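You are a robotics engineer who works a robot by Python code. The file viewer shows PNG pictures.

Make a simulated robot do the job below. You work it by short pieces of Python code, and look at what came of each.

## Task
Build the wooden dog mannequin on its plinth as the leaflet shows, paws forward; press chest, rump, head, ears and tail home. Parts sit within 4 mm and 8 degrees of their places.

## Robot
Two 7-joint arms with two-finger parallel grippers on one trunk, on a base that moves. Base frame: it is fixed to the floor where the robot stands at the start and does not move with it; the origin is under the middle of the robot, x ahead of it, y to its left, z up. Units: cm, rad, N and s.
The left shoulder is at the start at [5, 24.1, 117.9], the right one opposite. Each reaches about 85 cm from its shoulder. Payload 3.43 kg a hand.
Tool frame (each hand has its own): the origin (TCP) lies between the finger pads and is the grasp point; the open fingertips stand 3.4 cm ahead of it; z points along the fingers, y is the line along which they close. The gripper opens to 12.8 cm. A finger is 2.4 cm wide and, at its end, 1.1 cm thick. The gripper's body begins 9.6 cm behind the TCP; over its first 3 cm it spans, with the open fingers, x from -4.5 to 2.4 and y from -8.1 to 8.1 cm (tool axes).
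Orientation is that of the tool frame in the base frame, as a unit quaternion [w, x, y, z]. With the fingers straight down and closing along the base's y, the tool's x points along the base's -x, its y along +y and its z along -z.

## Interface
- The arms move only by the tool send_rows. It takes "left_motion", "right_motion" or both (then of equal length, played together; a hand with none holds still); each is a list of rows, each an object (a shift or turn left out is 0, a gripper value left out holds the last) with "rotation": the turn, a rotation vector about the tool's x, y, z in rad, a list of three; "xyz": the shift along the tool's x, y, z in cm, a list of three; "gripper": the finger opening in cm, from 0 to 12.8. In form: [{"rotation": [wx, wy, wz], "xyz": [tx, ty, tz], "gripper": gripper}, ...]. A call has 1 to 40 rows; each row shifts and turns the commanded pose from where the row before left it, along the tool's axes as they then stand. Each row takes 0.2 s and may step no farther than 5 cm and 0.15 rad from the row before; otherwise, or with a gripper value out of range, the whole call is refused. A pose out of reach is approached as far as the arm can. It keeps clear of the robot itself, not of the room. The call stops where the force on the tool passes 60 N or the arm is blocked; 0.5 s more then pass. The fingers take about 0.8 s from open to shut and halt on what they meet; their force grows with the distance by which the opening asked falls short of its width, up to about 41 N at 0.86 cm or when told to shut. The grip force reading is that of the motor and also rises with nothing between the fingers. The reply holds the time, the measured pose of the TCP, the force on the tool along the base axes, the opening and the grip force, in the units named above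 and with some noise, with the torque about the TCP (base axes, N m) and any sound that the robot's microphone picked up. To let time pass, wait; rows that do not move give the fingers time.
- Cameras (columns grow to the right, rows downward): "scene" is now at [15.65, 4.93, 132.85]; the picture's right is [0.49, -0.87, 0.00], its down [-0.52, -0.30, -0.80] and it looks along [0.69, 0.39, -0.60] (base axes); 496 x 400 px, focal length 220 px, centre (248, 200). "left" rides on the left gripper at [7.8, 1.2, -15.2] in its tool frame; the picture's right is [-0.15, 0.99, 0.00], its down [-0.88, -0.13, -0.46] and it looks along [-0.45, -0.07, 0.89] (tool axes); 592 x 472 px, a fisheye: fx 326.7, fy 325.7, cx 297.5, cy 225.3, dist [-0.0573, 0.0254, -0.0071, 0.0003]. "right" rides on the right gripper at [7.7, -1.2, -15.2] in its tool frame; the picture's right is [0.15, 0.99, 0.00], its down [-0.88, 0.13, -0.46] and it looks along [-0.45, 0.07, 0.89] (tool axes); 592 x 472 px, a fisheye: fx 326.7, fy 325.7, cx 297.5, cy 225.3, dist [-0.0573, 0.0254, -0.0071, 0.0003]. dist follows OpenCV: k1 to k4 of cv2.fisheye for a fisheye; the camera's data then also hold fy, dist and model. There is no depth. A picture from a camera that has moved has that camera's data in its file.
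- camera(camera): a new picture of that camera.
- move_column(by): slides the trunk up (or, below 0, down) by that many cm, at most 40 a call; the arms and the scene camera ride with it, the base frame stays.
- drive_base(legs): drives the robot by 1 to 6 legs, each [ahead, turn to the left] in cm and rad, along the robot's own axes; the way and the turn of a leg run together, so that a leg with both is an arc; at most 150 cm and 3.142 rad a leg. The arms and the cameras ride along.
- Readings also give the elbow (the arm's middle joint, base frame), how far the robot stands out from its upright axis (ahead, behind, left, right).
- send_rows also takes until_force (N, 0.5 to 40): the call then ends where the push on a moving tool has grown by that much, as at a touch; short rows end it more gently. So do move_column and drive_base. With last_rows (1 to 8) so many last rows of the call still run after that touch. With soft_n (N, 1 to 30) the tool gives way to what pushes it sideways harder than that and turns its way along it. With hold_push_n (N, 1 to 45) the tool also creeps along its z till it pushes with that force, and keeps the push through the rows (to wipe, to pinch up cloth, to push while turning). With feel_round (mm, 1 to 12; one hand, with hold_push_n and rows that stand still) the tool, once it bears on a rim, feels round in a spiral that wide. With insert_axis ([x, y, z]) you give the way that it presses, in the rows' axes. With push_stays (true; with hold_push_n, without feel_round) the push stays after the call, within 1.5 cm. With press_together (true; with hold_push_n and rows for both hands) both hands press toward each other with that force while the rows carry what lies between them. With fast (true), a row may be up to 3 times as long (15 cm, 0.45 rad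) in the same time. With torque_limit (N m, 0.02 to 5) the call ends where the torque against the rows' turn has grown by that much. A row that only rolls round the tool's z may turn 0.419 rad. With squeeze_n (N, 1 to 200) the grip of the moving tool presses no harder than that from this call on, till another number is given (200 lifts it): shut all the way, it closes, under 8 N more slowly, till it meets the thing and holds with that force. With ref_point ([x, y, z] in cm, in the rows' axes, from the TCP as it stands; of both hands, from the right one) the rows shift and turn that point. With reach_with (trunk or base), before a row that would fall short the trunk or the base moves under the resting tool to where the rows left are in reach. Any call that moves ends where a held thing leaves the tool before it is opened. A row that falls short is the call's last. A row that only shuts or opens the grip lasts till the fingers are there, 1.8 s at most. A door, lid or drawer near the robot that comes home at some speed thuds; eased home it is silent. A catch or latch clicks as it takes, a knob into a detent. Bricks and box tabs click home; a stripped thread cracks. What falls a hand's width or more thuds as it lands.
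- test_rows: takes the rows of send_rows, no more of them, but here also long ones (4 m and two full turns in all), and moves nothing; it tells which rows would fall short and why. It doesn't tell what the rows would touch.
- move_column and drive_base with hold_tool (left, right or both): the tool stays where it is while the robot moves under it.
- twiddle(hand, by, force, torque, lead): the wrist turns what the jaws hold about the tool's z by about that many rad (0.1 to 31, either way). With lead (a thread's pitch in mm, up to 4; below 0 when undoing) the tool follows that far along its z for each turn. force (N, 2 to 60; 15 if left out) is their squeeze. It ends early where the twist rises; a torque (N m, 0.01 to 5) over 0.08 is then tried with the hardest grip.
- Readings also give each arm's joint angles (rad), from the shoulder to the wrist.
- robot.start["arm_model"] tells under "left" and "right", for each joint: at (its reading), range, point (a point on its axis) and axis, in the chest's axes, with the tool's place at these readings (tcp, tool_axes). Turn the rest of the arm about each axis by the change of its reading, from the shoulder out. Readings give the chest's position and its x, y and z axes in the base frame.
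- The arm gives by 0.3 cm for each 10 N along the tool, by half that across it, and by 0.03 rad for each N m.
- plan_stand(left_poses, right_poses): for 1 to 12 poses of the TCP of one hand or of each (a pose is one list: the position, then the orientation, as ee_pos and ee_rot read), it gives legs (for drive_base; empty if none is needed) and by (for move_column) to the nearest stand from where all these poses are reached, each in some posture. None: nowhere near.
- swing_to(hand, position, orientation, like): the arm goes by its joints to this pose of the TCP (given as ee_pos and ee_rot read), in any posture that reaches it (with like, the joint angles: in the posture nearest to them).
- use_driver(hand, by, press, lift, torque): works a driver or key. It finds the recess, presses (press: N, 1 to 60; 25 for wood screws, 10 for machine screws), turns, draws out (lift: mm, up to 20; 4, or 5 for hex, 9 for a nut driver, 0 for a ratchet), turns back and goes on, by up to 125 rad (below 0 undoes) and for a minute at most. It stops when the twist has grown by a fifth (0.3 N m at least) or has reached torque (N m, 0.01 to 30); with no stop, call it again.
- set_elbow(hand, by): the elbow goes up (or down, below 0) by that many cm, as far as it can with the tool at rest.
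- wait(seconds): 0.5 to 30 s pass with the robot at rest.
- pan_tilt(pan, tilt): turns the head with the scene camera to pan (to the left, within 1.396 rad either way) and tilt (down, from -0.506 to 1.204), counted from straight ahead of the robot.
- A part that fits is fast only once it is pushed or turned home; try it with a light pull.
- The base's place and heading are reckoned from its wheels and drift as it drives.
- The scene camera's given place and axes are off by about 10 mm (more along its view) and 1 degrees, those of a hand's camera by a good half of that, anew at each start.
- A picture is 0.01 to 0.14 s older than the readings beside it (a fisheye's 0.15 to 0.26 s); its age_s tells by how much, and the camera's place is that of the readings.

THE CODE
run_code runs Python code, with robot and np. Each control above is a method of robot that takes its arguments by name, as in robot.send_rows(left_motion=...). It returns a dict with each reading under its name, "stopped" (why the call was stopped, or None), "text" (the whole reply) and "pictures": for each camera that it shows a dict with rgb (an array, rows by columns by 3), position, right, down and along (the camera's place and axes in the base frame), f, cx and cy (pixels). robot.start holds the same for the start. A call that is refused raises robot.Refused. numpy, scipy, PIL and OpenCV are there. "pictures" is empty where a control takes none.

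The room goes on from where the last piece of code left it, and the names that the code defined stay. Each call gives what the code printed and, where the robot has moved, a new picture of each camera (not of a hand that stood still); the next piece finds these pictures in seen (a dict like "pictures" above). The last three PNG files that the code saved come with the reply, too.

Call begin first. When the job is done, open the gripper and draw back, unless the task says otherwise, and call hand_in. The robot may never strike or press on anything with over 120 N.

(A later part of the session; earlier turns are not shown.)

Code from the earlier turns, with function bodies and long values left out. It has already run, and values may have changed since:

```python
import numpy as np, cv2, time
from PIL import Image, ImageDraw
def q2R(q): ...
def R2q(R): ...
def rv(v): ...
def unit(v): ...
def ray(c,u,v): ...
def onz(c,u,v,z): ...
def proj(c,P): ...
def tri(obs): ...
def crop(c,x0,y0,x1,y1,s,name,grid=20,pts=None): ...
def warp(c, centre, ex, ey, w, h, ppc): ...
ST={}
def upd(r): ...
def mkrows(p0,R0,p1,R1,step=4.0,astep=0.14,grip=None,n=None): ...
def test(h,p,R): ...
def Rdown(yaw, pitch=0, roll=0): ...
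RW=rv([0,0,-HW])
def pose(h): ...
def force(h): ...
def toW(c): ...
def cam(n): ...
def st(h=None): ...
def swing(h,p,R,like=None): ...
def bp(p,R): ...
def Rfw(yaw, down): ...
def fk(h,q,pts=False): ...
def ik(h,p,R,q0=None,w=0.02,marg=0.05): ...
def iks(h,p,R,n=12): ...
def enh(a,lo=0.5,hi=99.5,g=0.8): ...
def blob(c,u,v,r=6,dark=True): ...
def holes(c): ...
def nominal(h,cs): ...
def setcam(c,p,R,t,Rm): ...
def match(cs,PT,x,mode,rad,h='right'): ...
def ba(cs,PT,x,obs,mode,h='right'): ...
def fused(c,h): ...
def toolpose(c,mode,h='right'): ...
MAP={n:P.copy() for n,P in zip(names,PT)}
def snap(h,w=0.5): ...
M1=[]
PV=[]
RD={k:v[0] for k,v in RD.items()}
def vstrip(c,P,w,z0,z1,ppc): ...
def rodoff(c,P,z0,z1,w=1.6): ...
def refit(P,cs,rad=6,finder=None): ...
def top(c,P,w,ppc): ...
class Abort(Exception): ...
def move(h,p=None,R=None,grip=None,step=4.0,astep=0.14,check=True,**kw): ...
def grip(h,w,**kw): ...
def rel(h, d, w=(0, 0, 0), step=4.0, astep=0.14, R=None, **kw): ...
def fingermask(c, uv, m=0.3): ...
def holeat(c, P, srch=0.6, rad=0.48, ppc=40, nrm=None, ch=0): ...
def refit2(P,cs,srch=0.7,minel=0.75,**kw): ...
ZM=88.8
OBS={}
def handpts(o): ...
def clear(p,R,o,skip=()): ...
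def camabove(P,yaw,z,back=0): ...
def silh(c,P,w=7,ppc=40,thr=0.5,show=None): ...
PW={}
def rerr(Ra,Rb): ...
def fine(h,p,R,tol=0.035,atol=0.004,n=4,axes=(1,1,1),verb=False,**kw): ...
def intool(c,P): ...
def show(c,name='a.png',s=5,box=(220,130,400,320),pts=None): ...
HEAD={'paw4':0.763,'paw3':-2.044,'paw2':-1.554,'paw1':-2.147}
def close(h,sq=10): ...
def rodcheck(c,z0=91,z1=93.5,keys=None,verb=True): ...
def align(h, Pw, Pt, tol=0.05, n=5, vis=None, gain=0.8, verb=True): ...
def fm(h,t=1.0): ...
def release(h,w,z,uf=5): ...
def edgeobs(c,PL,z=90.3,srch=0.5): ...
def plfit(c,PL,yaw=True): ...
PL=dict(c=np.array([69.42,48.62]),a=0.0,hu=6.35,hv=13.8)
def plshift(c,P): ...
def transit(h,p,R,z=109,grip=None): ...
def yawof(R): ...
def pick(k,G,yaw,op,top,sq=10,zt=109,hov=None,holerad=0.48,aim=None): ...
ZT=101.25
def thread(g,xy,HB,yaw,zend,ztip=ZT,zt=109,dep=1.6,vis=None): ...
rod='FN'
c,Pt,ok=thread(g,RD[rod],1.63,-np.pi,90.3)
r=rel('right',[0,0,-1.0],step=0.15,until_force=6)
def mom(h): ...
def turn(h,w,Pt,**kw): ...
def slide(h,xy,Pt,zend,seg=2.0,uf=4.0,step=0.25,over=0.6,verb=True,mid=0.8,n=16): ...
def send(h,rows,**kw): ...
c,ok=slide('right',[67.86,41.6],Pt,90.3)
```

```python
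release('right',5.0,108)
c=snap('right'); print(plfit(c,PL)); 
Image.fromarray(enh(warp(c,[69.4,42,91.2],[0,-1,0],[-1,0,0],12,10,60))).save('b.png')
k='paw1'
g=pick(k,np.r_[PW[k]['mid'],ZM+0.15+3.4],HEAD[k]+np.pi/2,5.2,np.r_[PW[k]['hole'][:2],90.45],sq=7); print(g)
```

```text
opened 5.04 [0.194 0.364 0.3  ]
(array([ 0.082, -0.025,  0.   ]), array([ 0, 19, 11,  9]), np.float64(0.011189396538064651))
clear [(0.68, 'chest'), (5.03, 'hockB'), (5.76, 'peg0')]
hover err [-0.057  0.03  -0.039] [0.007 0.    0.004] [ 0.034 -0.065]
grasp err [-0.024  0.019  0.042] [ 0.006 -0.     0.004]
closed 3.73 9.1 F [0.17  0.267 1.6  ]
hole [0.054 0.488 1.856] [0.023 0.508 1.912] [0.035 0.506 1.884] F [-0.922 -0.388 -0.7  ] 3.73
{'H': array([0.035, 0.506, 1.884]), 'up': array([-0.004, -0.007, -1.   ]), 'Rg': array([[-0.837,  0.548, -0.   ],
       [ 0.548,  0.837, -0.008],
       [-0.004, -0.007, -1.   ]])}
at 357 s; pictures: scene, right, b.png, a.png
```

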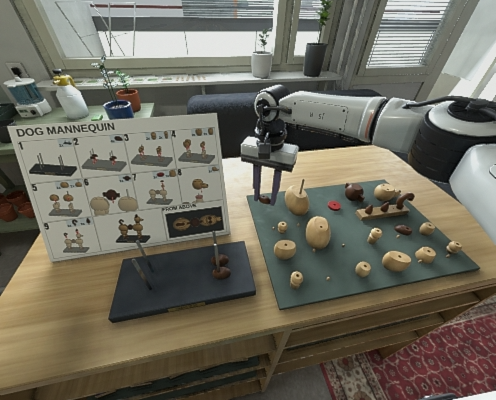

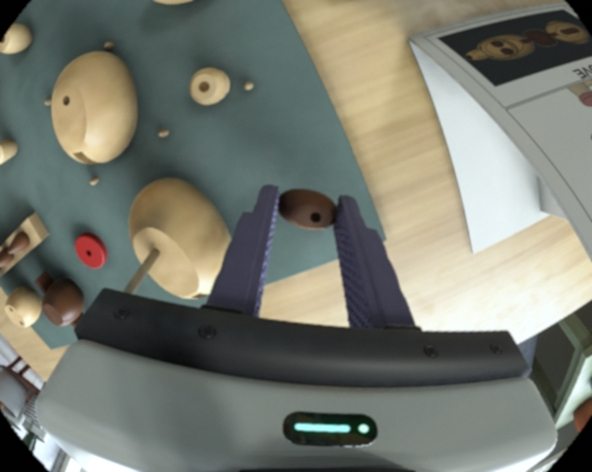

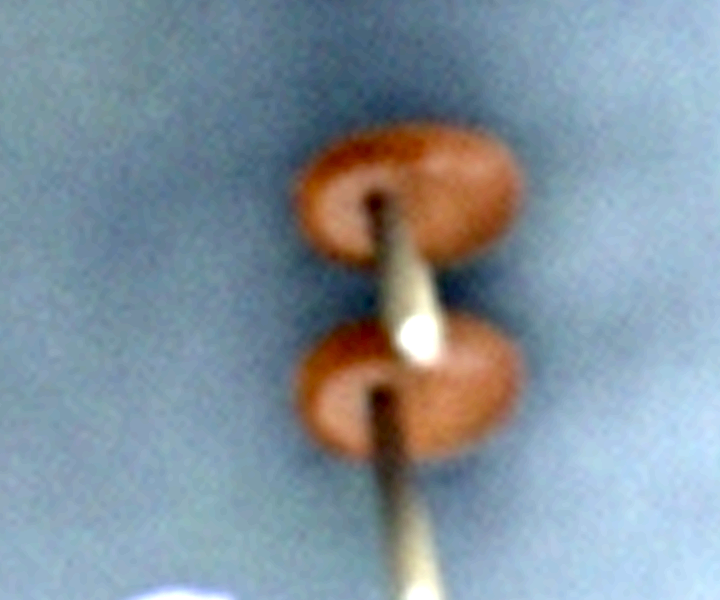

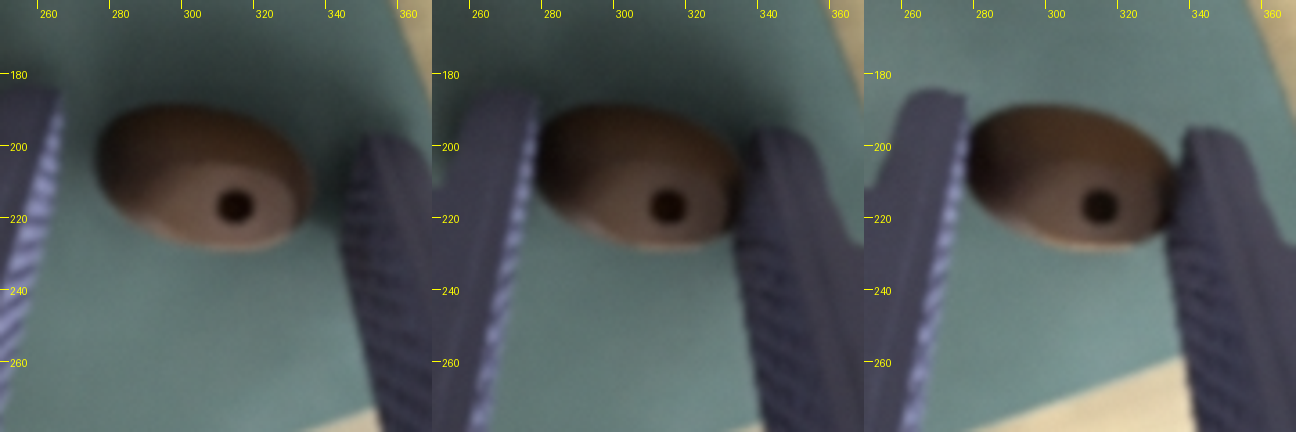

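```python
def thread(g,xy,HB,yaw,zend,ztip=ZT,zt=109,dep=1.6,vis=None,tilt=(0,0,0),uf=3.5):
    R=Rdown(yaw); R=rv(0.7*np.cross(R@g['up'],[0,0,1.]))@R; R=rv(tilt)@R
    Pt=g['H']-g['up']*HB; W=np.r_[xy[:2],ztip+0.5]; Tg=W-R@Pt
    transit('right',Tg,R,max(zt,Tg[2]+1.5)); move('right',Tg+[0,0,0.5],R,step=1.5)
    c=snap('right'); w=rerr(c['R'],R)
    if np.abs(w).max()>0.007: rel('right',[0,0,0],w)
    if vis is None: vis=lambda c:plshift(c,xy)
    c=align('right',W,Pt,vis=vis,tol=0.06,n=4,gain=0.7); print('rot',rerr(c['R'],R))
    r=rel('right',[0,0,ztip-dep-(c['P']+c['R']@Pt)[2]],step=0.12,until_force=uf); c=snap('right',1.0); P=c['P']+c['R']@Pt
    print('entered',P,force('right'),mom('right'),'hole',intool(c,holeat(c,c['P']+c['R']@g['H'])[0]))
    show(c,'b.png',box=(240,110,380,270),s=4,pts=[np.r_[xy[:2],z] for z in(93,96,99,ztip)])
    return c,Pt,P[2]<ztip-0.6
rod='HF'
c,Pt,ok=thread(g,RD[rod],1.63,0,90.3,tilt=(-0.012,0,0))
if ok:
    c,ok=slide('right',(c['P']+c['R']@Pt),Pt,90.3); print(ok); show(c,box=(250,130,370,290),s=4)
```

```text
align [-0.088  0.215 -0.342] [ 0.006 -0.012]
  align [-0.022  0.039 -0.096] [-0.012 -0.064]
rot [ 0.005  0.006 -0.001]
entered [71.412 55.603 99.445] [ 0.388 -0.509 -0.4  ] [0.002 0.01  0.   ] hole [0.005 0.43  1.886]
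  slide [71.422 55.596 99.454] F [-0.412  0.412  0.2  ] M [0.005 0.015 0.008]
   STOP stopped in row 5 (right hand): the force on the tool changed by as much as 
  slide [71.398 55.534 98.858] F [ 1.625  1.965 -1.8  ] M [-0.026 -0.001 -0.022]
  slide [71.435 55.548 96.885] F [-0.558  0.655  0.1  ] M [-0.001 -0.03  -0.012]
   STOP stopped in row 4 (right hand): the force on the tool changed by as much as 
  slide [71.458 55.607 96.495] F [2.789 2.498 0.6  ] M [-0.044  0.018  0.023]
  slide [71.519 55.572 94.465] F [-0.146 -0.994  0.5  ] M [ 0.013 -0.011  0.009]
   STOP stopped in row 4 (right hand): the force on the tool changed by as much as 
  slide [71.391 55.614 94.153] F [ 0.315 -1.625  0.8  ] M [-0.119 -0.013  0.001]
   eased [-0.02  0.    0.  ]
   STOP stopped in row 3 (right hand): the force on the tool changed by as much as 
  slide [71.356 55.548 94.026] F [ 0.024 -0.315 -1.2  ] M [-0.134 -0.013  0.03 ]
   eased [-0.02  0.    0.  ]
   STOP stopped in row 4 (right hand): the force on the tool changed by as much as 
  slide [71.391 55.57  93.657] F [-0.267  0.17  -1.1  ] M [-0.105 -0.012 -0.001]
   eased [-0.02  0.    0.  ]
   STOP stopped in row 3 (right hand): the force on the tool changed by as much as 
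  slide [71.437 55.526 93.607] F [-0.534 -1.722 -0.4  ] M [-0.082  0.039 -0.022]
   eased [-0.016  0.     0.   ]
   STOP stopped in row 3 (right hand): the force on the tool changed by as much as 
  slide [71.473 55.535 93.546] F [ 0.752  0.534 -2.7  ] M [-0.078  0.07  -0.008]
   eased [-0.016  0.014  0.   ]
   STOP stopped in row 3 (right hand): the force on the tool changed by as much as 
  slide [71.47  55.488 93.254] F [ 0.461  0.606 -1.4  ] M [-0.069  0.038 -0.019]
   eased [-0.014  0.     0.   ]
   STOP stopped in row 4 (right hand): the force on the tool changed by as much as 
  slide [71.442 55.535 93.228] F [ 0.     0.412 -2.   ] M [-0.082  0.03   0.01 ]
   eased [-0.016  0.     0.   ]
   STOP stopped in row 3 (right hand): the force on the tool changed by as much as 
  slide [71.449 55.537 93.212] F [ 0.752 -0.291 -1.2  ] M [-0.035  0.002  0.051]
   STOP stopped in row 2 (right hand): the force on the tool changed by as much as 
False
at 412 s; pictures: scene, right, b.png, a.png
```

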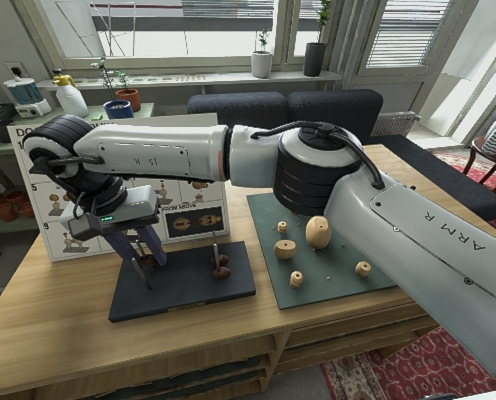

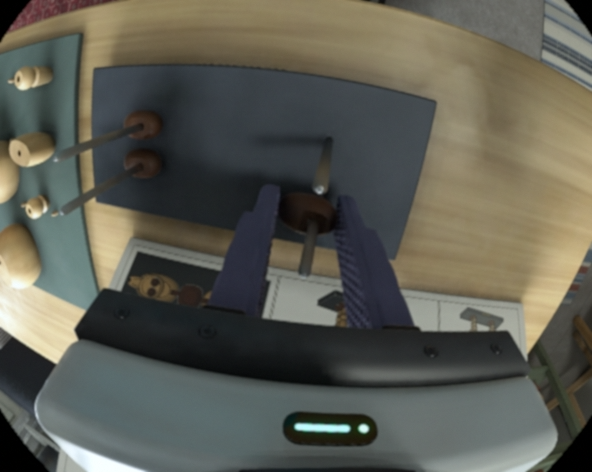

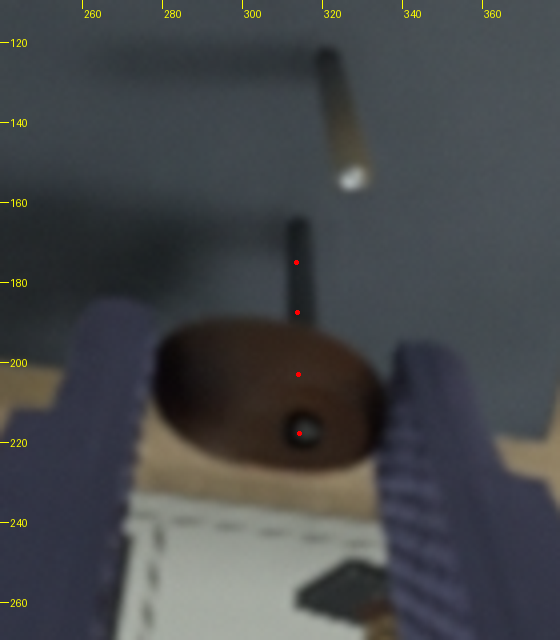

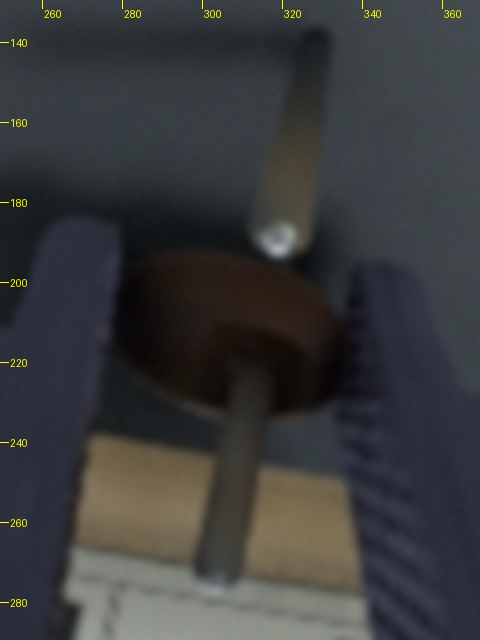

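```python
print(ST['right_opening'],ST['right_gripper_force'],rerr(Rdown(0),c['R']))
grip('right',0,squeeze_n=3); print(fm('right'),mom('right'),ST['right_opening'],ST['right_gripper_force'])
Pm=Pt-[0,0,1.2]
for i in range(4):
    c=snap('right',0.5); w=rerr(c['R'],Rdown(0))/(4-i); F=force('right')
    turn('right',w,Pm); F=fm('right',0.8); print(F,mom('right'),ST['right_opening'])
    if np.abs(F[:2]).max()>1.2: rel('right',np.r_[np.clip(0.015*F[:2],-0.08,0.08),0])
c=snap('right',1.0); print(c['P']+c['R']@Pt,force('right'),mom('right'),rerr(Rdown(0),c['R']))
show(c,box=(250,130,370,290),s=5)
```

```text
3.62 5.7 [-0.112  0.009 -0.004]
[ 1.795 -2.716 -0.3  ] [-0.121 -0.032  0.04 ] 3.62 5.5
[-0.17  -3.565 -0.9  ] [-0.126  0.032  0.02 ] 3.66
[0.291 0.34  0.5  ] [-0.131  0.012  0.   ] 3.7
[2.741 1.067 0.   ] [-0.095 -0.049  0.   ] 3.72
[-0.073  0.946 -0.2  ] [-0.051 -0.039 -0.01 ] 3.75
[71.352 55.64  93.172] [ 0.388  0.728 -0.2  ] [-0.09   0.012 -0.01 ] [ 0.005 -0.002  0.006]
at 423 s; pictures: scene, right, a.png
```

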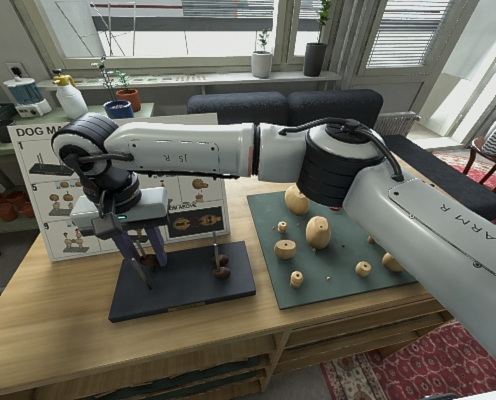

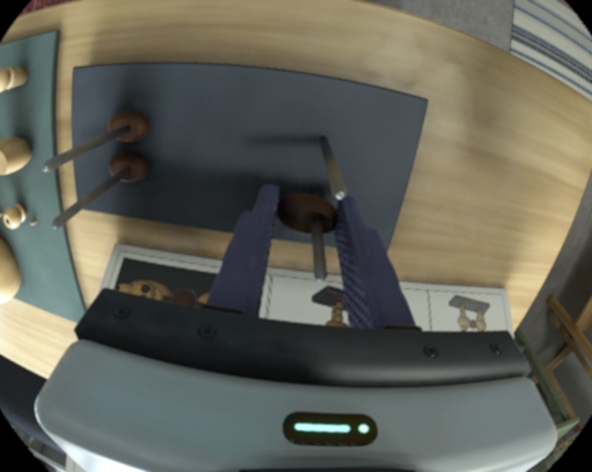

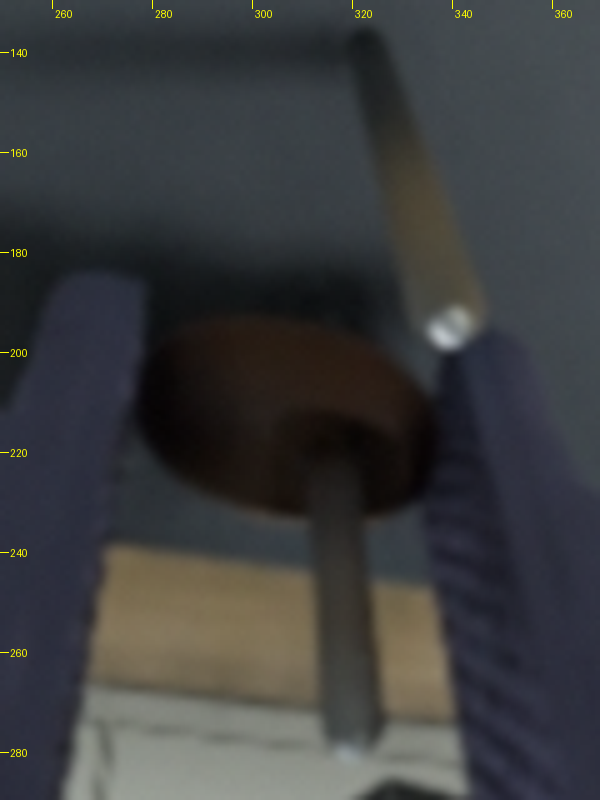

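```python
for i in range(3):
    P=c['P']+c['R']@Pt
    if P[2]<90.6: break
    r=rel('right',[0,0,-min(1.0,P[2]-90.4)],step=0.12,until_force=7); c=snap('right',0.8); print(c['P']+c['R']@Pt,force('right'),mom('right'),ST['right_opening'],ST['right_gripper_force'])
    if r['stopped']: break
show(c,box=(250,130,370,290),s=5)
```

```text
[71.498 55.607 92.376] [ 0.703 -2.134  2.2  ] [-0.102  0.005  0.   ] 3.75 2.7
[71.422 55.582 91.325] [1.067 0.558 1.3  ] [-0.029  0.007 -0.01 ] 3.62 3.4
[71.41  55.628 90.432] [-0.17   0.558  2.9  ] [-0.007 -0.07   0.   ] 3.64 3.7
at 432 s; pictures: scene, right, a.png
```

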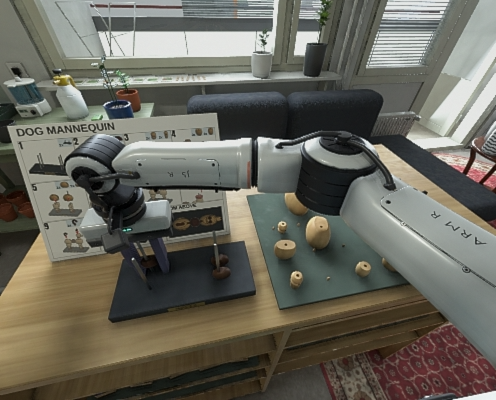

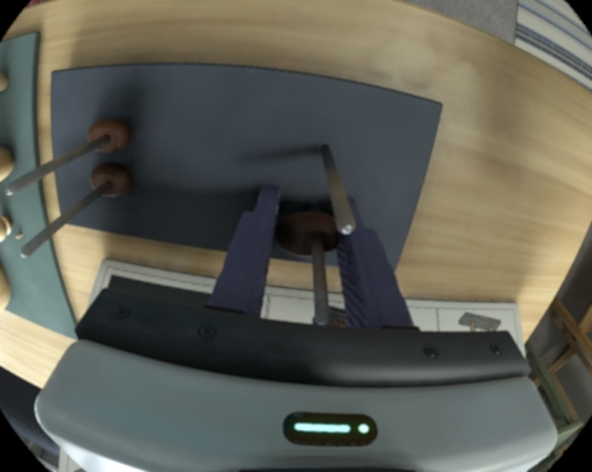

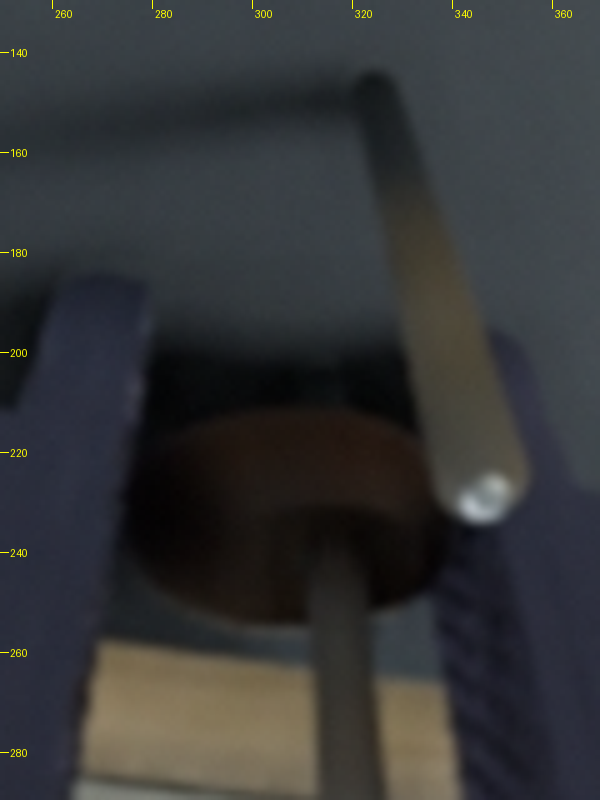

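```python
grip('right',4.6); c=snap('right',1.0); print(force('right'),mom('right'),ST['right_opening'])
show(c,box=(250,130,370,290),s=5)
```

```text
[ 0.315  0.849 -0.3  ] [ 0.022  0.005 -0.01 ] 4.63
at 434 s; pictures: scene, right, a.png
```

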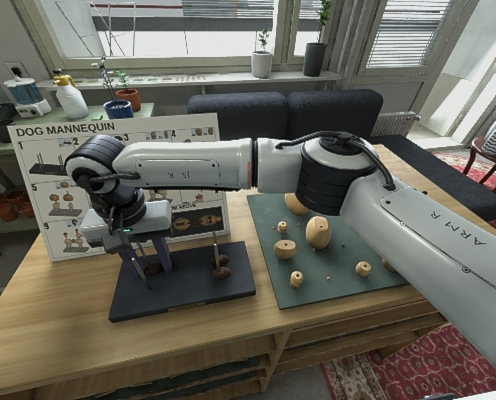

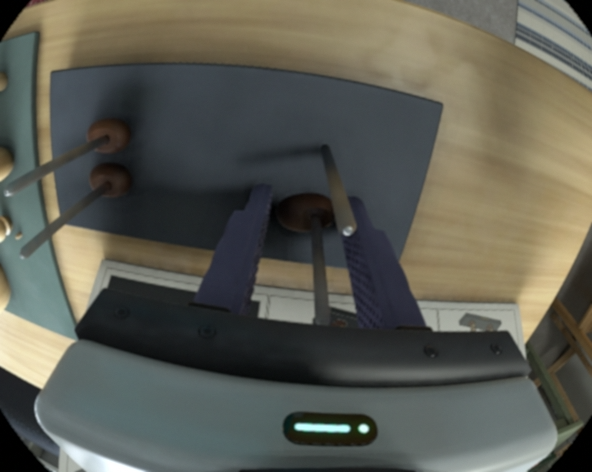

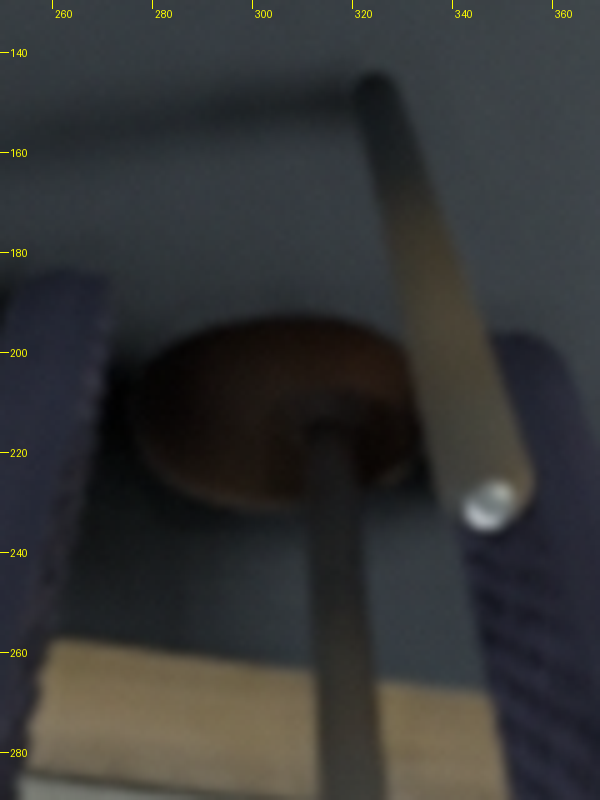

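```python
release('right',5.2,107)
def pawlook(rods,yaw=-1.57,z=106):
    T=[];out={}
    for rod in rods:
        p,R=camabove(RD[rod],yaw,z); transit('right',p,R,z); c=snap('right')
        s_=silh(c,np.r_[RD[rod][0],RD[rod][1]-0.5,91.1],w=6,ppc=60); a=(s_['ang']+np.pi)%np.pi-np.pi/2
        print(rod,'angle deg',round(np.degrees(a),1),'centre-rod',s_['mid']-RD[rod][:2],s_['len'],s_['wid'],plshift(c,RD[rod])); T.append(s_['im']); out[rod]=s_
    Image.fromarray(np.hstack(T)).save('a.png'); return out
o=pawlook(['HF','FF','FN'])
```

```text
opened 5.22 [ 0.849 -0.315  1.1  ]
HF angle deg 17.7 centre-rod [ 0.215 -0.427] 3.880836406999445 2.3867588808781317 [0.01  0.046]
FF angle deg 4.1 centre-rod [-0.032 -0.507] 3.950655295860269 2.536392006363516 [-0.021 -0.065]
FN angle deg 3.8 centre-rod [ 0.042 -0.507] 3.978953318334234 2.528770126819412 [ 0.003 -0.059]
at 445 s; pictures: scene, right, a.png
```

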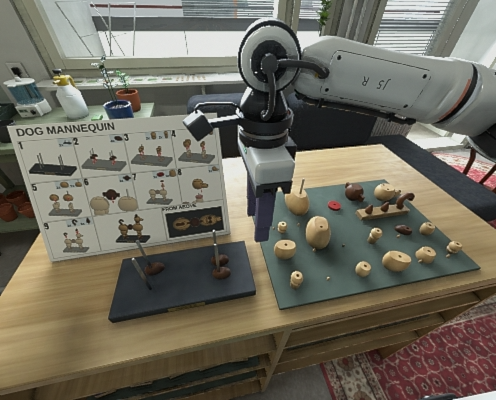

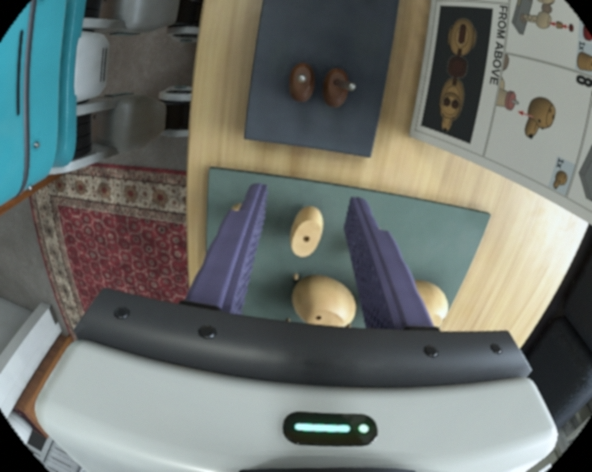

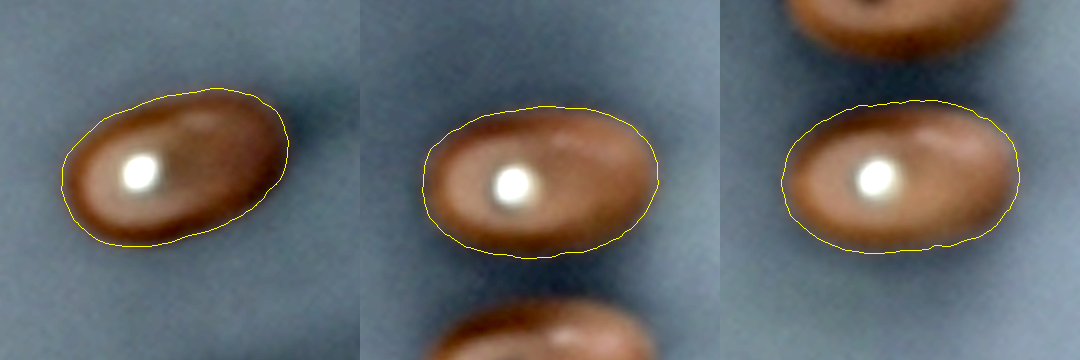

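```python
ZP=90.3
def twist(rod,ang,yaw0=0.0,off=0.52,op=5.0,ztcp=ZP+0.25+3.4,sq=5,zup=107,extra=0.0,skip=()):
    # part on rod is turned by ang (rad, ccw); centre lies 'off' ahead of the rod
    R=Rdown(yaw0+ang); xy=RD[rod][:2]+off*np.array([np.sin(ang),-np.cos(ang)])
    G=np.r_[xy,ztcp]; print(clear(G,R,op,skip))
    transit('right',G,R,zup,grip=op); move('right',np.r_[xy,ztcp+3],R,step=2,until_force=5)
    c=align('right',np.r_[xy,ztcp+2.3],np.zeros(3),tol=0.1,n=2,vis=lambda c:plshift(c,xy),verb=False); w=rerr(c['R'],R)
    r=rel('right',[0,0,ztcp-c['P'][2]],w if np.abs(w).max()>0.008 else (0,0,0),step=0.4,until_force=4)
    if r['stopped']: raise Abort('touch')
    c=align('right',G,np.zeros(3),tol=0.07,n=2,vis=lambda c:plshift(c,xy),verb=False); print(c['e'],yawof(c['R']))
    close('right',sq); c1=snap('right')
    Pr=intool(c1,np.r_[RD[rod][:2],ztcp]); d=yaw0-yawof(c1['R']); d+=np.sign(d)*extra; n=max(2,int(abs(d)/0.04))
    send('right',[{'rotation':[0,0,float(-d/n)]}]*n,ref_point=[float(a) for a in Pr])
    c2=snap('right'); print('yaw now',yawof(c2['R']),force('right'),mom('right'))
    Image.fromarray(np.hstack([np.array(crop(a,250,150,370,280,3.6,None)) for a in(c,c1,c2)])).save('b.png')
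    release('right',op,zup)
twist('HF',np.radians(17.7))
o=pawlook(['HF'])
```

```text
[(1.69, 'rodHF'), (2.25, 'rodHN'), (4.76, 'rodFF')]
[-0.036  0.047  0.056] 0.30705083866263727
closed 3.81 3.9 F [ 0.509 -0.437  0.5  ]
yaw now 0.0006409122916209881 [-0.388  2.159  0.8  ] [ 0.041 -0.    -0.01 ]
opened 5.0 [ 0.     0.412 -0.3  ]
HF angle deg -0.2 centre-rod [ 0.002 -0.483] 3.9175241160282215 2.4681528860740896 [0.001 0.052]
at 471 s; pictures: scene, right, b.png, a.png
```

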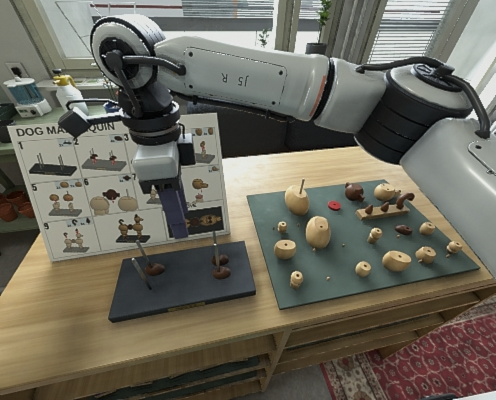

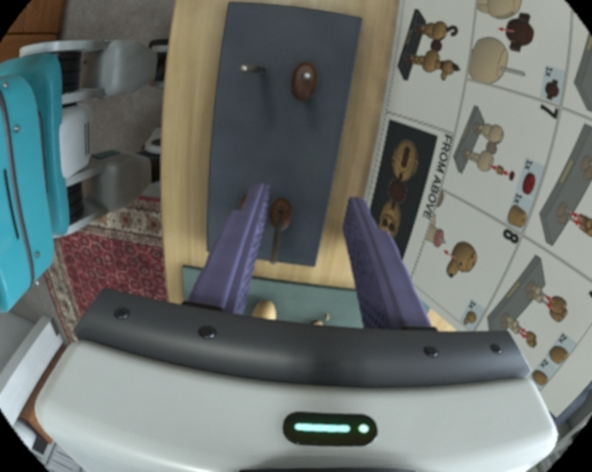

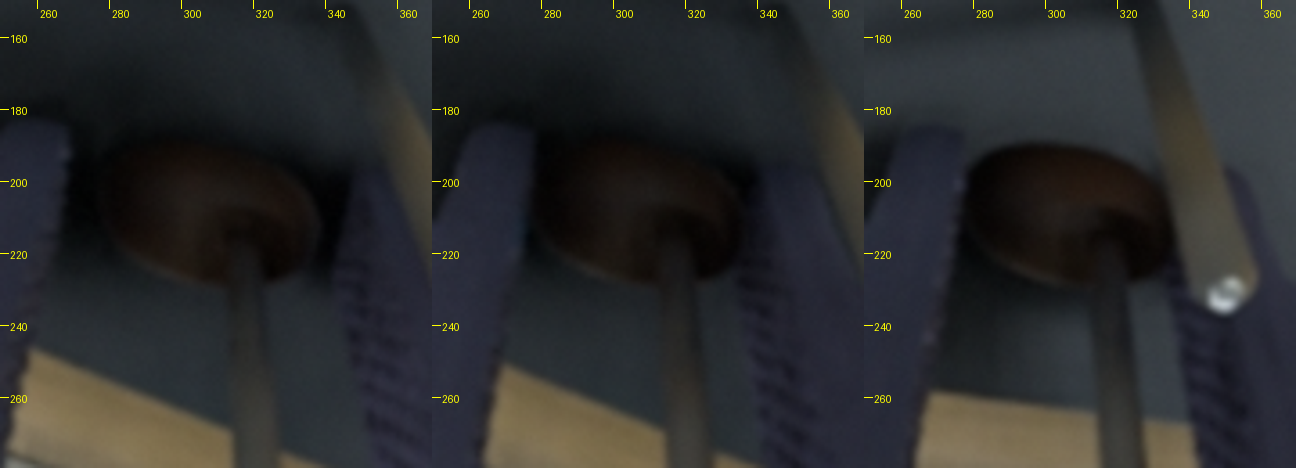

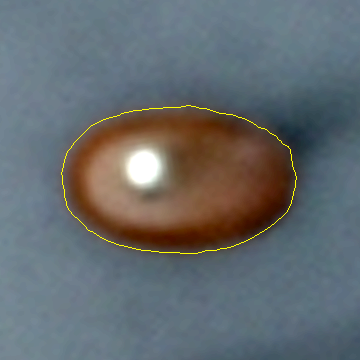

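```python
twist('FF',np.radians(4.0)); twist('FN',np.radians(3.8))
o=pawlook(['FF','FN'])
```

```text
[(1.7, 'rodFF'), (2.25, 'rodFN'), (6.01, 'rodHF')]
[-0.023  0.026 -0.082] 0.06694843230305113
closed 3.74 8.1 F [0.218 0.461 1.6  ]
yaw now 0.0008141459562911967 [-0.048  1.455  2.2  ] [-0.036  0.019  0.02 ]
opened 5.05 [-0.849 -0.922  0.2  ]
[(1.72, 'rodFN'), (2.25, 'rodFF'), (5.77, 'rodHF')]
[-0.034  0.044  0.09 ] 0.06876404400791923
closed 3.84 3.3 F [ 0.703 -0.485 -0.7  ]
yaw now 0.0029415579509437344 [0.703 1.576 1.   ] [-0.007  0.012 -0.02 ]
opened 5.01 [ 0.631  0.461 -0.9  ]
FF angle deg -0.3 centre-rod [ 0.023 -0.517] 3.9176902257811026 2.535207521310132 [ 0.033 -0.034]
FN angle deg 0.1 centre-rod [-0.028 -0.575] 4.000800324938686 2.617411463850733 [-0.009 -0.054]
at 513 s; pictures: scene, right, b.png, a.png
```

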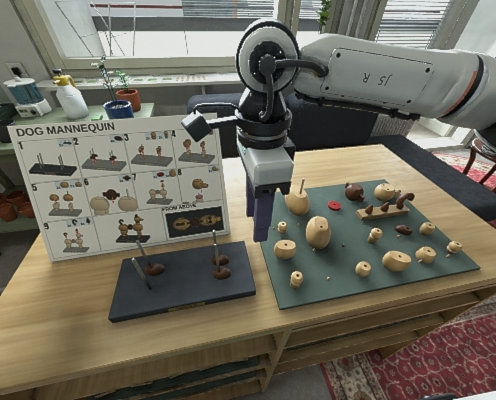

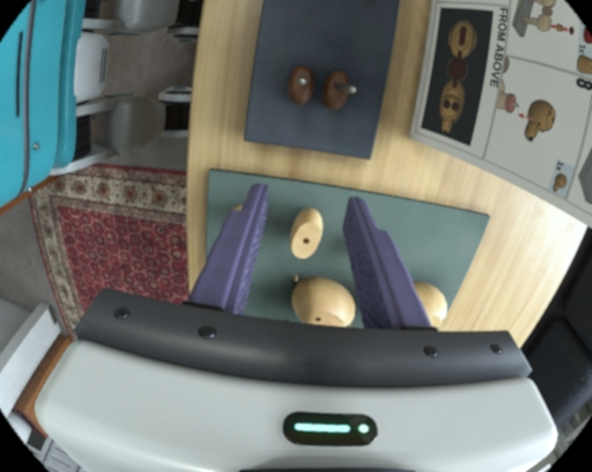

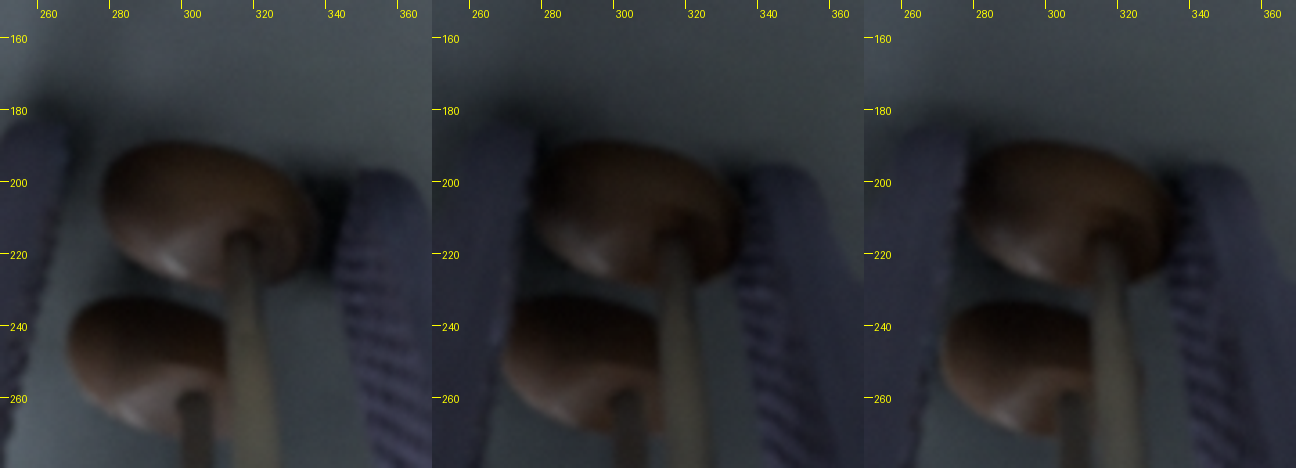

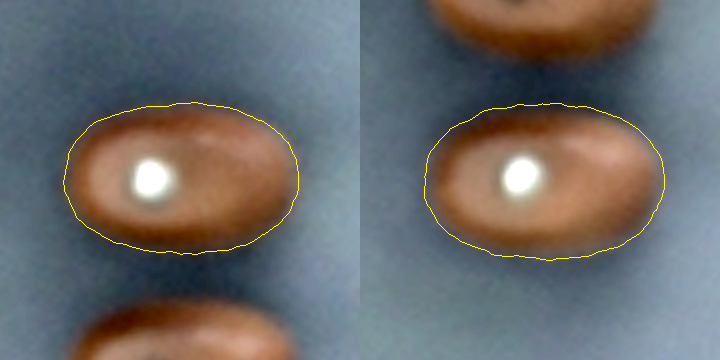

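```python
k='paw4'
g=pick(k,np.r_[PW[k]['mid'],ZM+0.15+3.4],HEAD[k]+0.02-np.pi/2,5.0,np.r_[PW[k]['hole'][:2],90.45],sq=10); print(g)
```

```text
clear [(0.12, 'upB'), (1.65, 'rack'), (1.94, 'peg5')]
Traceback (most recent call last):
  File "code54", line 3, in <module>
    g=pick(k,np.r_[PW[k]['mid'],ZM+0.15+3.4],HEAD[k]+0.02-np.pi/2,5.0,np.r_[PW[k]['hole'][:2],90.45],sq=10); print(g)
  File "code40", line 26, in pick
    if cl[0][0]<0.25: raise Abort('tight')
                      ^^^^^^^^^^^^^^^^^^^^
Abort: tight
at 513 s; pictures: none, as the robot has not moved
```

```python
g=pick(k,np.r_[PW[k]['mid'],ZM+0.15+3.4],HEAD[k]+0.02-np.pi/2,4.5,np.r_[PW[k]['hole'][:2],90.45],sq=10,hov=96.2); print(g)
```

```text
clear [(0.12, 'upB'), (1.78, 'peg5'), (1.81, 'rack')]
Traceback (most recent call last):
  File "code55", line 2, in <module>
    g=pick(k,np.r_[PW[k]['mid'],ZM+0.15+3.4],HEAD[k]+0.02-np.pi/2,4.5,np.r_[PW[k]['hole'][:2],90.45],sq=10,hov=96.2); print(g)
  File "code40", line 26, in pick
    if cl[0][0]<0.25: raise Abort('tight')
                      ^^^^^^^^^^^^^^^^^^^^
Abort: tight
at 513 s; pictures: none, as the robot has not moved
```

```python
for kk in('upA','upB'): OBS[kk]=[(*MAP[kk][:2],1.43,91.4),(*MAP[kk][:2],1.15,92.05)]
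g=pick(k,np.r_[PW[k]['mid'],ZM+0.15+3.4],HEAD[k]+0.02-np.pi/2,4.5,np.r_[PW[k]['hole'][:2],90.45],sq=10,hov=96.2); print(g)
```

```text
clear [(0.38, 'upB'), (1.78, 'peg5'), (1.81, 'rack')]
hover err [ 0.029 -0.008 -0.047] [ 0.002  0.    -0.003] [0.014 0.044]
grasp err [ 0.031  0.024 -0.042] [ 0.003  0.001 -0.002]
closed 3.76 9.2 F [ 0.752 -0.291  0.4  ]
hole [ 0.018 -0.513  1.942] [ 0.011 -0.542  1.957] [ 0.015 -0.529  1.95 ] F [ 0.267 -0.17  -0.8  ] 3.74
{'H': array([ 0.015, -0.529,  1.95 ]), 'up': array([-0.002, -0.001, -1.   ]), 'Rg': array([[-0.706,  0.708,  0.001],
       [ 0.708,  0.706, -0.003],
       [-0.002, -0.001, -1.   ]])}
at 528 s; pictures: scene, right, a.png
```

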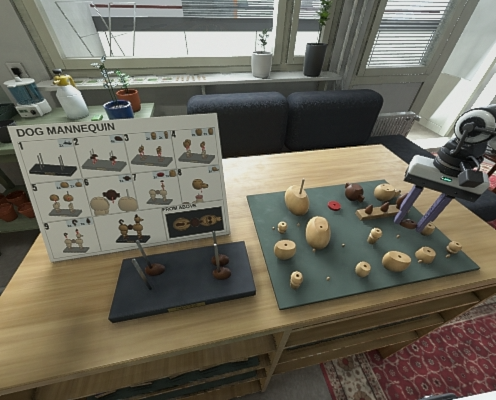

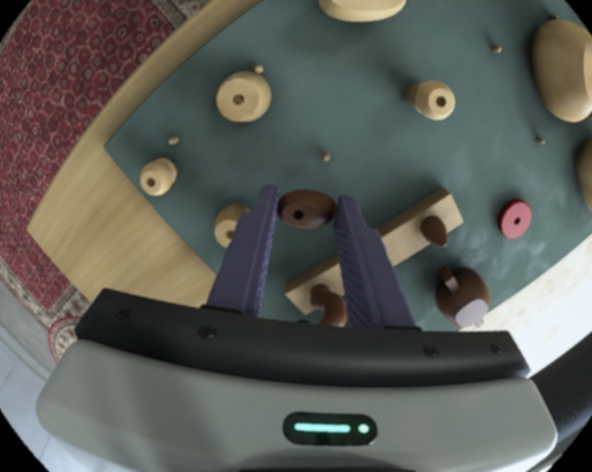

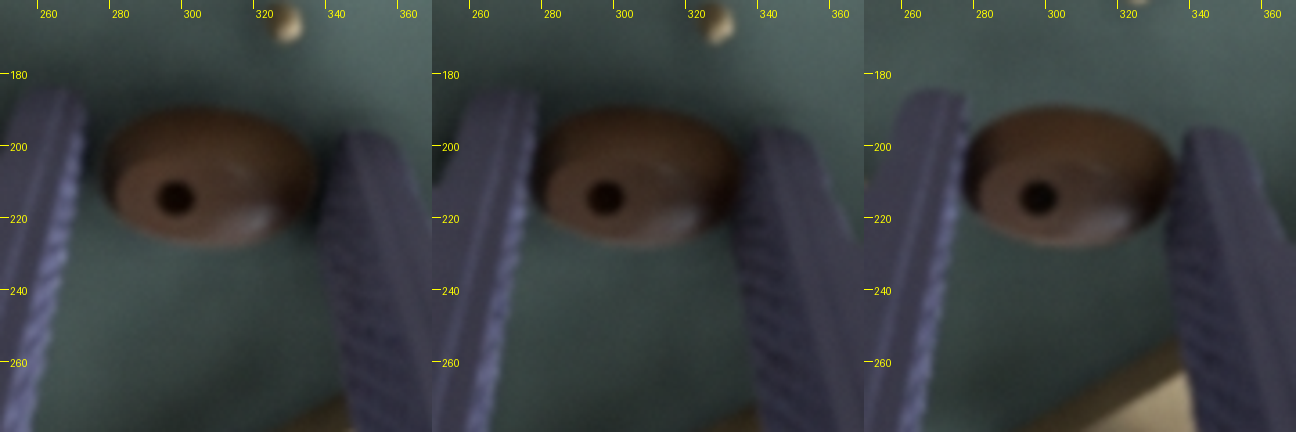

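```python
def slide(h,xy,Pt,zend,seg=2.0,uf=4.0,step=0.25,over=0.6,verb=True,mid=0.8,n=16,maxease=2):
    stuck=0;xy=np.array(xy[:2],float);ne=0
    for i in range(n):
        c=snap(h,1.0); P=c['P']+c['R']@Pt; F=force(h); Pm=Pt-[0,0,mid]
        M=mom(h)-np.cross(c['R']@Pm/100,F)
        if verb: print('  slide',P,'F',F,'M',M)
        dz=P[2]-zend
        if dz<-over+0.15: break
        if np.abs(M[:2]).max()>0.055 and ne<maxease:
            ne+=1; w=np.r_[np.where(np.abs(M[:2])>0.055,np.clip(0.2*M[:2],-0.02,0.02),0),0]; turn(h,w,Pm); print('   eased',w)
        e=np.clip(0.3*(xy-P[:2]),-0.04,0.04)+np.where(np.abs(F[:2])>1.2,np.clip(0.015*F[:2],-0.08,0.08),0)
        last=dz<1.2
        d=dz+over if last else min(seg,dz-0.6)
        r=rel(h,[e[0],e[1],-d],step=0.1 if last else step,until_force=uf)
        if r['stopped']:
            c=snap(h,0.6); P1=c['P']+c['R']@Pt
            if P1[2]-zend<0.3: print('  down',P1,force(h),mom(h)); return c,True
            stuck=stuck+1 if P[2]-P1[2]<0.25 else 0
            if stuck>=2: return c,False
    return c,False
rod='HN'
c,Pt,ok=thread(g,RD[rod],1.63,-np.pi,90.3,tilt=(-0.005,0,0))
if ok:
    c,ok=slide('right',(c['P']+c['R']@Pt),Pt,90.3,uf=5); print(ok); show(c,box=(250,130,370,290),s=4)
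```

```text
align [ 0.007 -0.067 -0.66 ] [0.061 0.039]
  align [ 0.043  0.094 -0.181] [ 0.018 -0.069]
  align [-0.058  0.027 -0.071] [0.159 0.   ]
  align [-0.009  0.028 -0.06 ] [ 0.094 -0.014]
rot [-0.001 -0.004 -0.001]
entered [67.371 55.536 99.647] [0.146 0.17  0.4  ] [-0.022 -0.005  0.   ] hole [ 0.06  -0.492  1.95 ]
  slide [67.373 55.538 99.646] F [-0.243 -0.558 -0.8  ] M [ 0.041 -0.002  0.019]
  slide [67.375 55.443 97.658] F [-0.509  0.024  0.2  ] M [ 0.01  -0.007  0.007]
  slide [67.425 55.525 95.697] F [-1.019  0.049  0.   ] M [-0.018 -0.014 -0.015]
  slide [67.304 55.531 93.776] F [-0.364  0.606 -0.5  ] M [-0.026 -0.059 -0.022]
   eased [ 0.    -0.012  0.   ]
  slide [67.459 55.526 91.763] F [ 0.388 -0.509 -0.2  ] M [-0.004  0.016  0.012]
  slide [67.403 55.481 90.838] F [-1.14  -0.024 -0.7  ] M [ 0.016 -0.025  0.024]
   STOP stopped in row 9 (right hand): the force on the tool changed by as much as 
  down [67.321 55.589 90.376] [-0.388 -0.315  0.3  ] [0.002 0.01  0.   ]
True
at 564 s; pictures: scene, right, b.png, a.png
```

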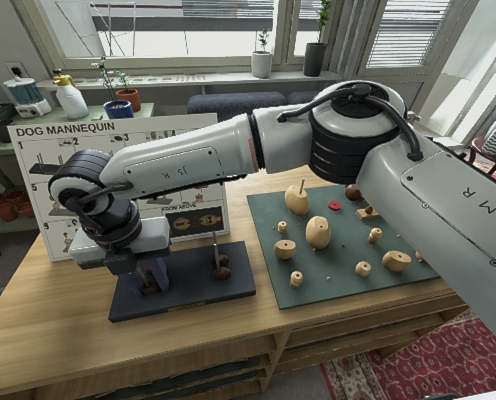

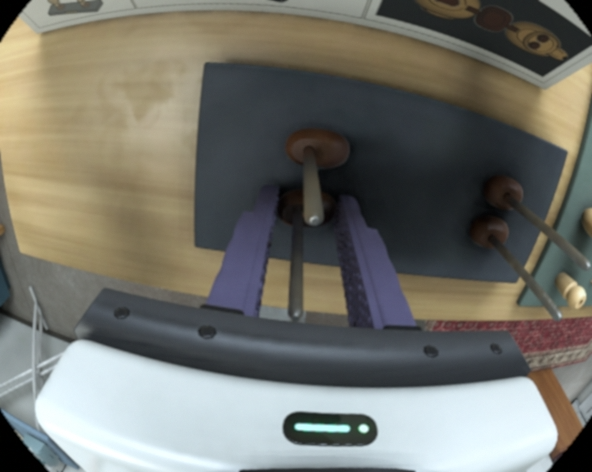

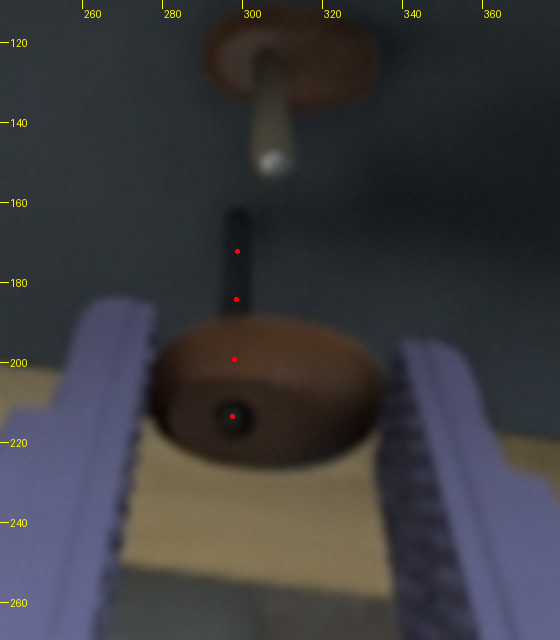

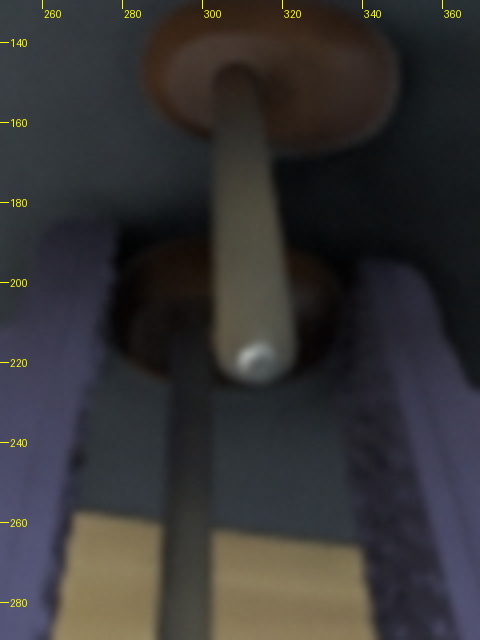

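```python
release('right',5.0,107)
o=pawlook(['HN'])
T=[];TD={}
for k,yaw in[('shinB',-1.0),('thighB',-1.0),('hockB',-1.0),('upA',-1.0),('thighA',-1.0),('shinA',-1.0),('neck',-1.0),('hockA',-1.0),('upB',-1.0)]:
    z=105.5 if k in('hockB','thighB') else 102
    p,R=camabove(MAP[k],yaw,z); cl=clear(p,R,5)
    if cl[0][0]<0.8: print(k,cl); continue
    transit('right',p,R,106); move('right',p,R); c=snap('right'); M1.append(c); TD[k]=c
    P,n,e=refit2(MAP[k],M1+PV,0.3); print(k,P,n,round(e,2),P-MAP[k],'top-down',holeat(c,P)[0]-P); MAP[k]=P
    T.append(enh(top(c,P,6.5,50)))
Image.fromarray(np.vstack([np.hstack(T[i:i+3]) for i in(0,3,6)])).save('b.png')
```

```text
opened 5.06 [ 0.243  0.146 -0.3  ]
HN angle deg 0.8 centre-rod [-0.015 -0.458] 3.904202822773711 2.4545675208802127 [-0.026  0.043]
shinB [63.029 26.225 93.231] 12 0.6 [-0.009 -0.005 -0.   ] top-down [-0.089 -0.037  0.   ]
thighB [70.492 26.172 93.386] 12 0.61 [-0.007  0.007 -0.034] top-down [-0.025 -0.176  0.   ]
hockB [77.865 24.113 91.808] 15 0.46 [-0.024 -0.039  0.065] top-down [-0.008 -0.017  0.   ]
upA [62.867 10.599 92.072] 10 0.62 [-0.013 -0.037  0.038] top-down [-0.061 -0.095  0.   ]
thighA [62.813  2.793 93.446] 9 0.58 [-0.003 -0.002  0.074] top-down [-0.096 -0.088  0.   ]
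shinA [70.273  2.716 93.237] 15 0.49 [-0.002 -0.033 -0.006] top-down [-0.104 -0.065  0.   ]
neck [63.672 -6.857 91.449] 11 0.44 [-0.026 -0.013  0.02 ] top-down [-0.033  0.036  0.   ]
hockA [ 63.894 -14.878  91.887] 7 0.28 [-0.068 -0.094 -0.129] top-down [ 0.02  -0.003  0.   ]
upB [ 70.134 -12.839  92.06 ] 10 0.39 [-0.024 -0.005  0.025] top-down [-0.02   0.014  0.   ]
at 597 s; pictures: scene, right, a.png, b.png
```

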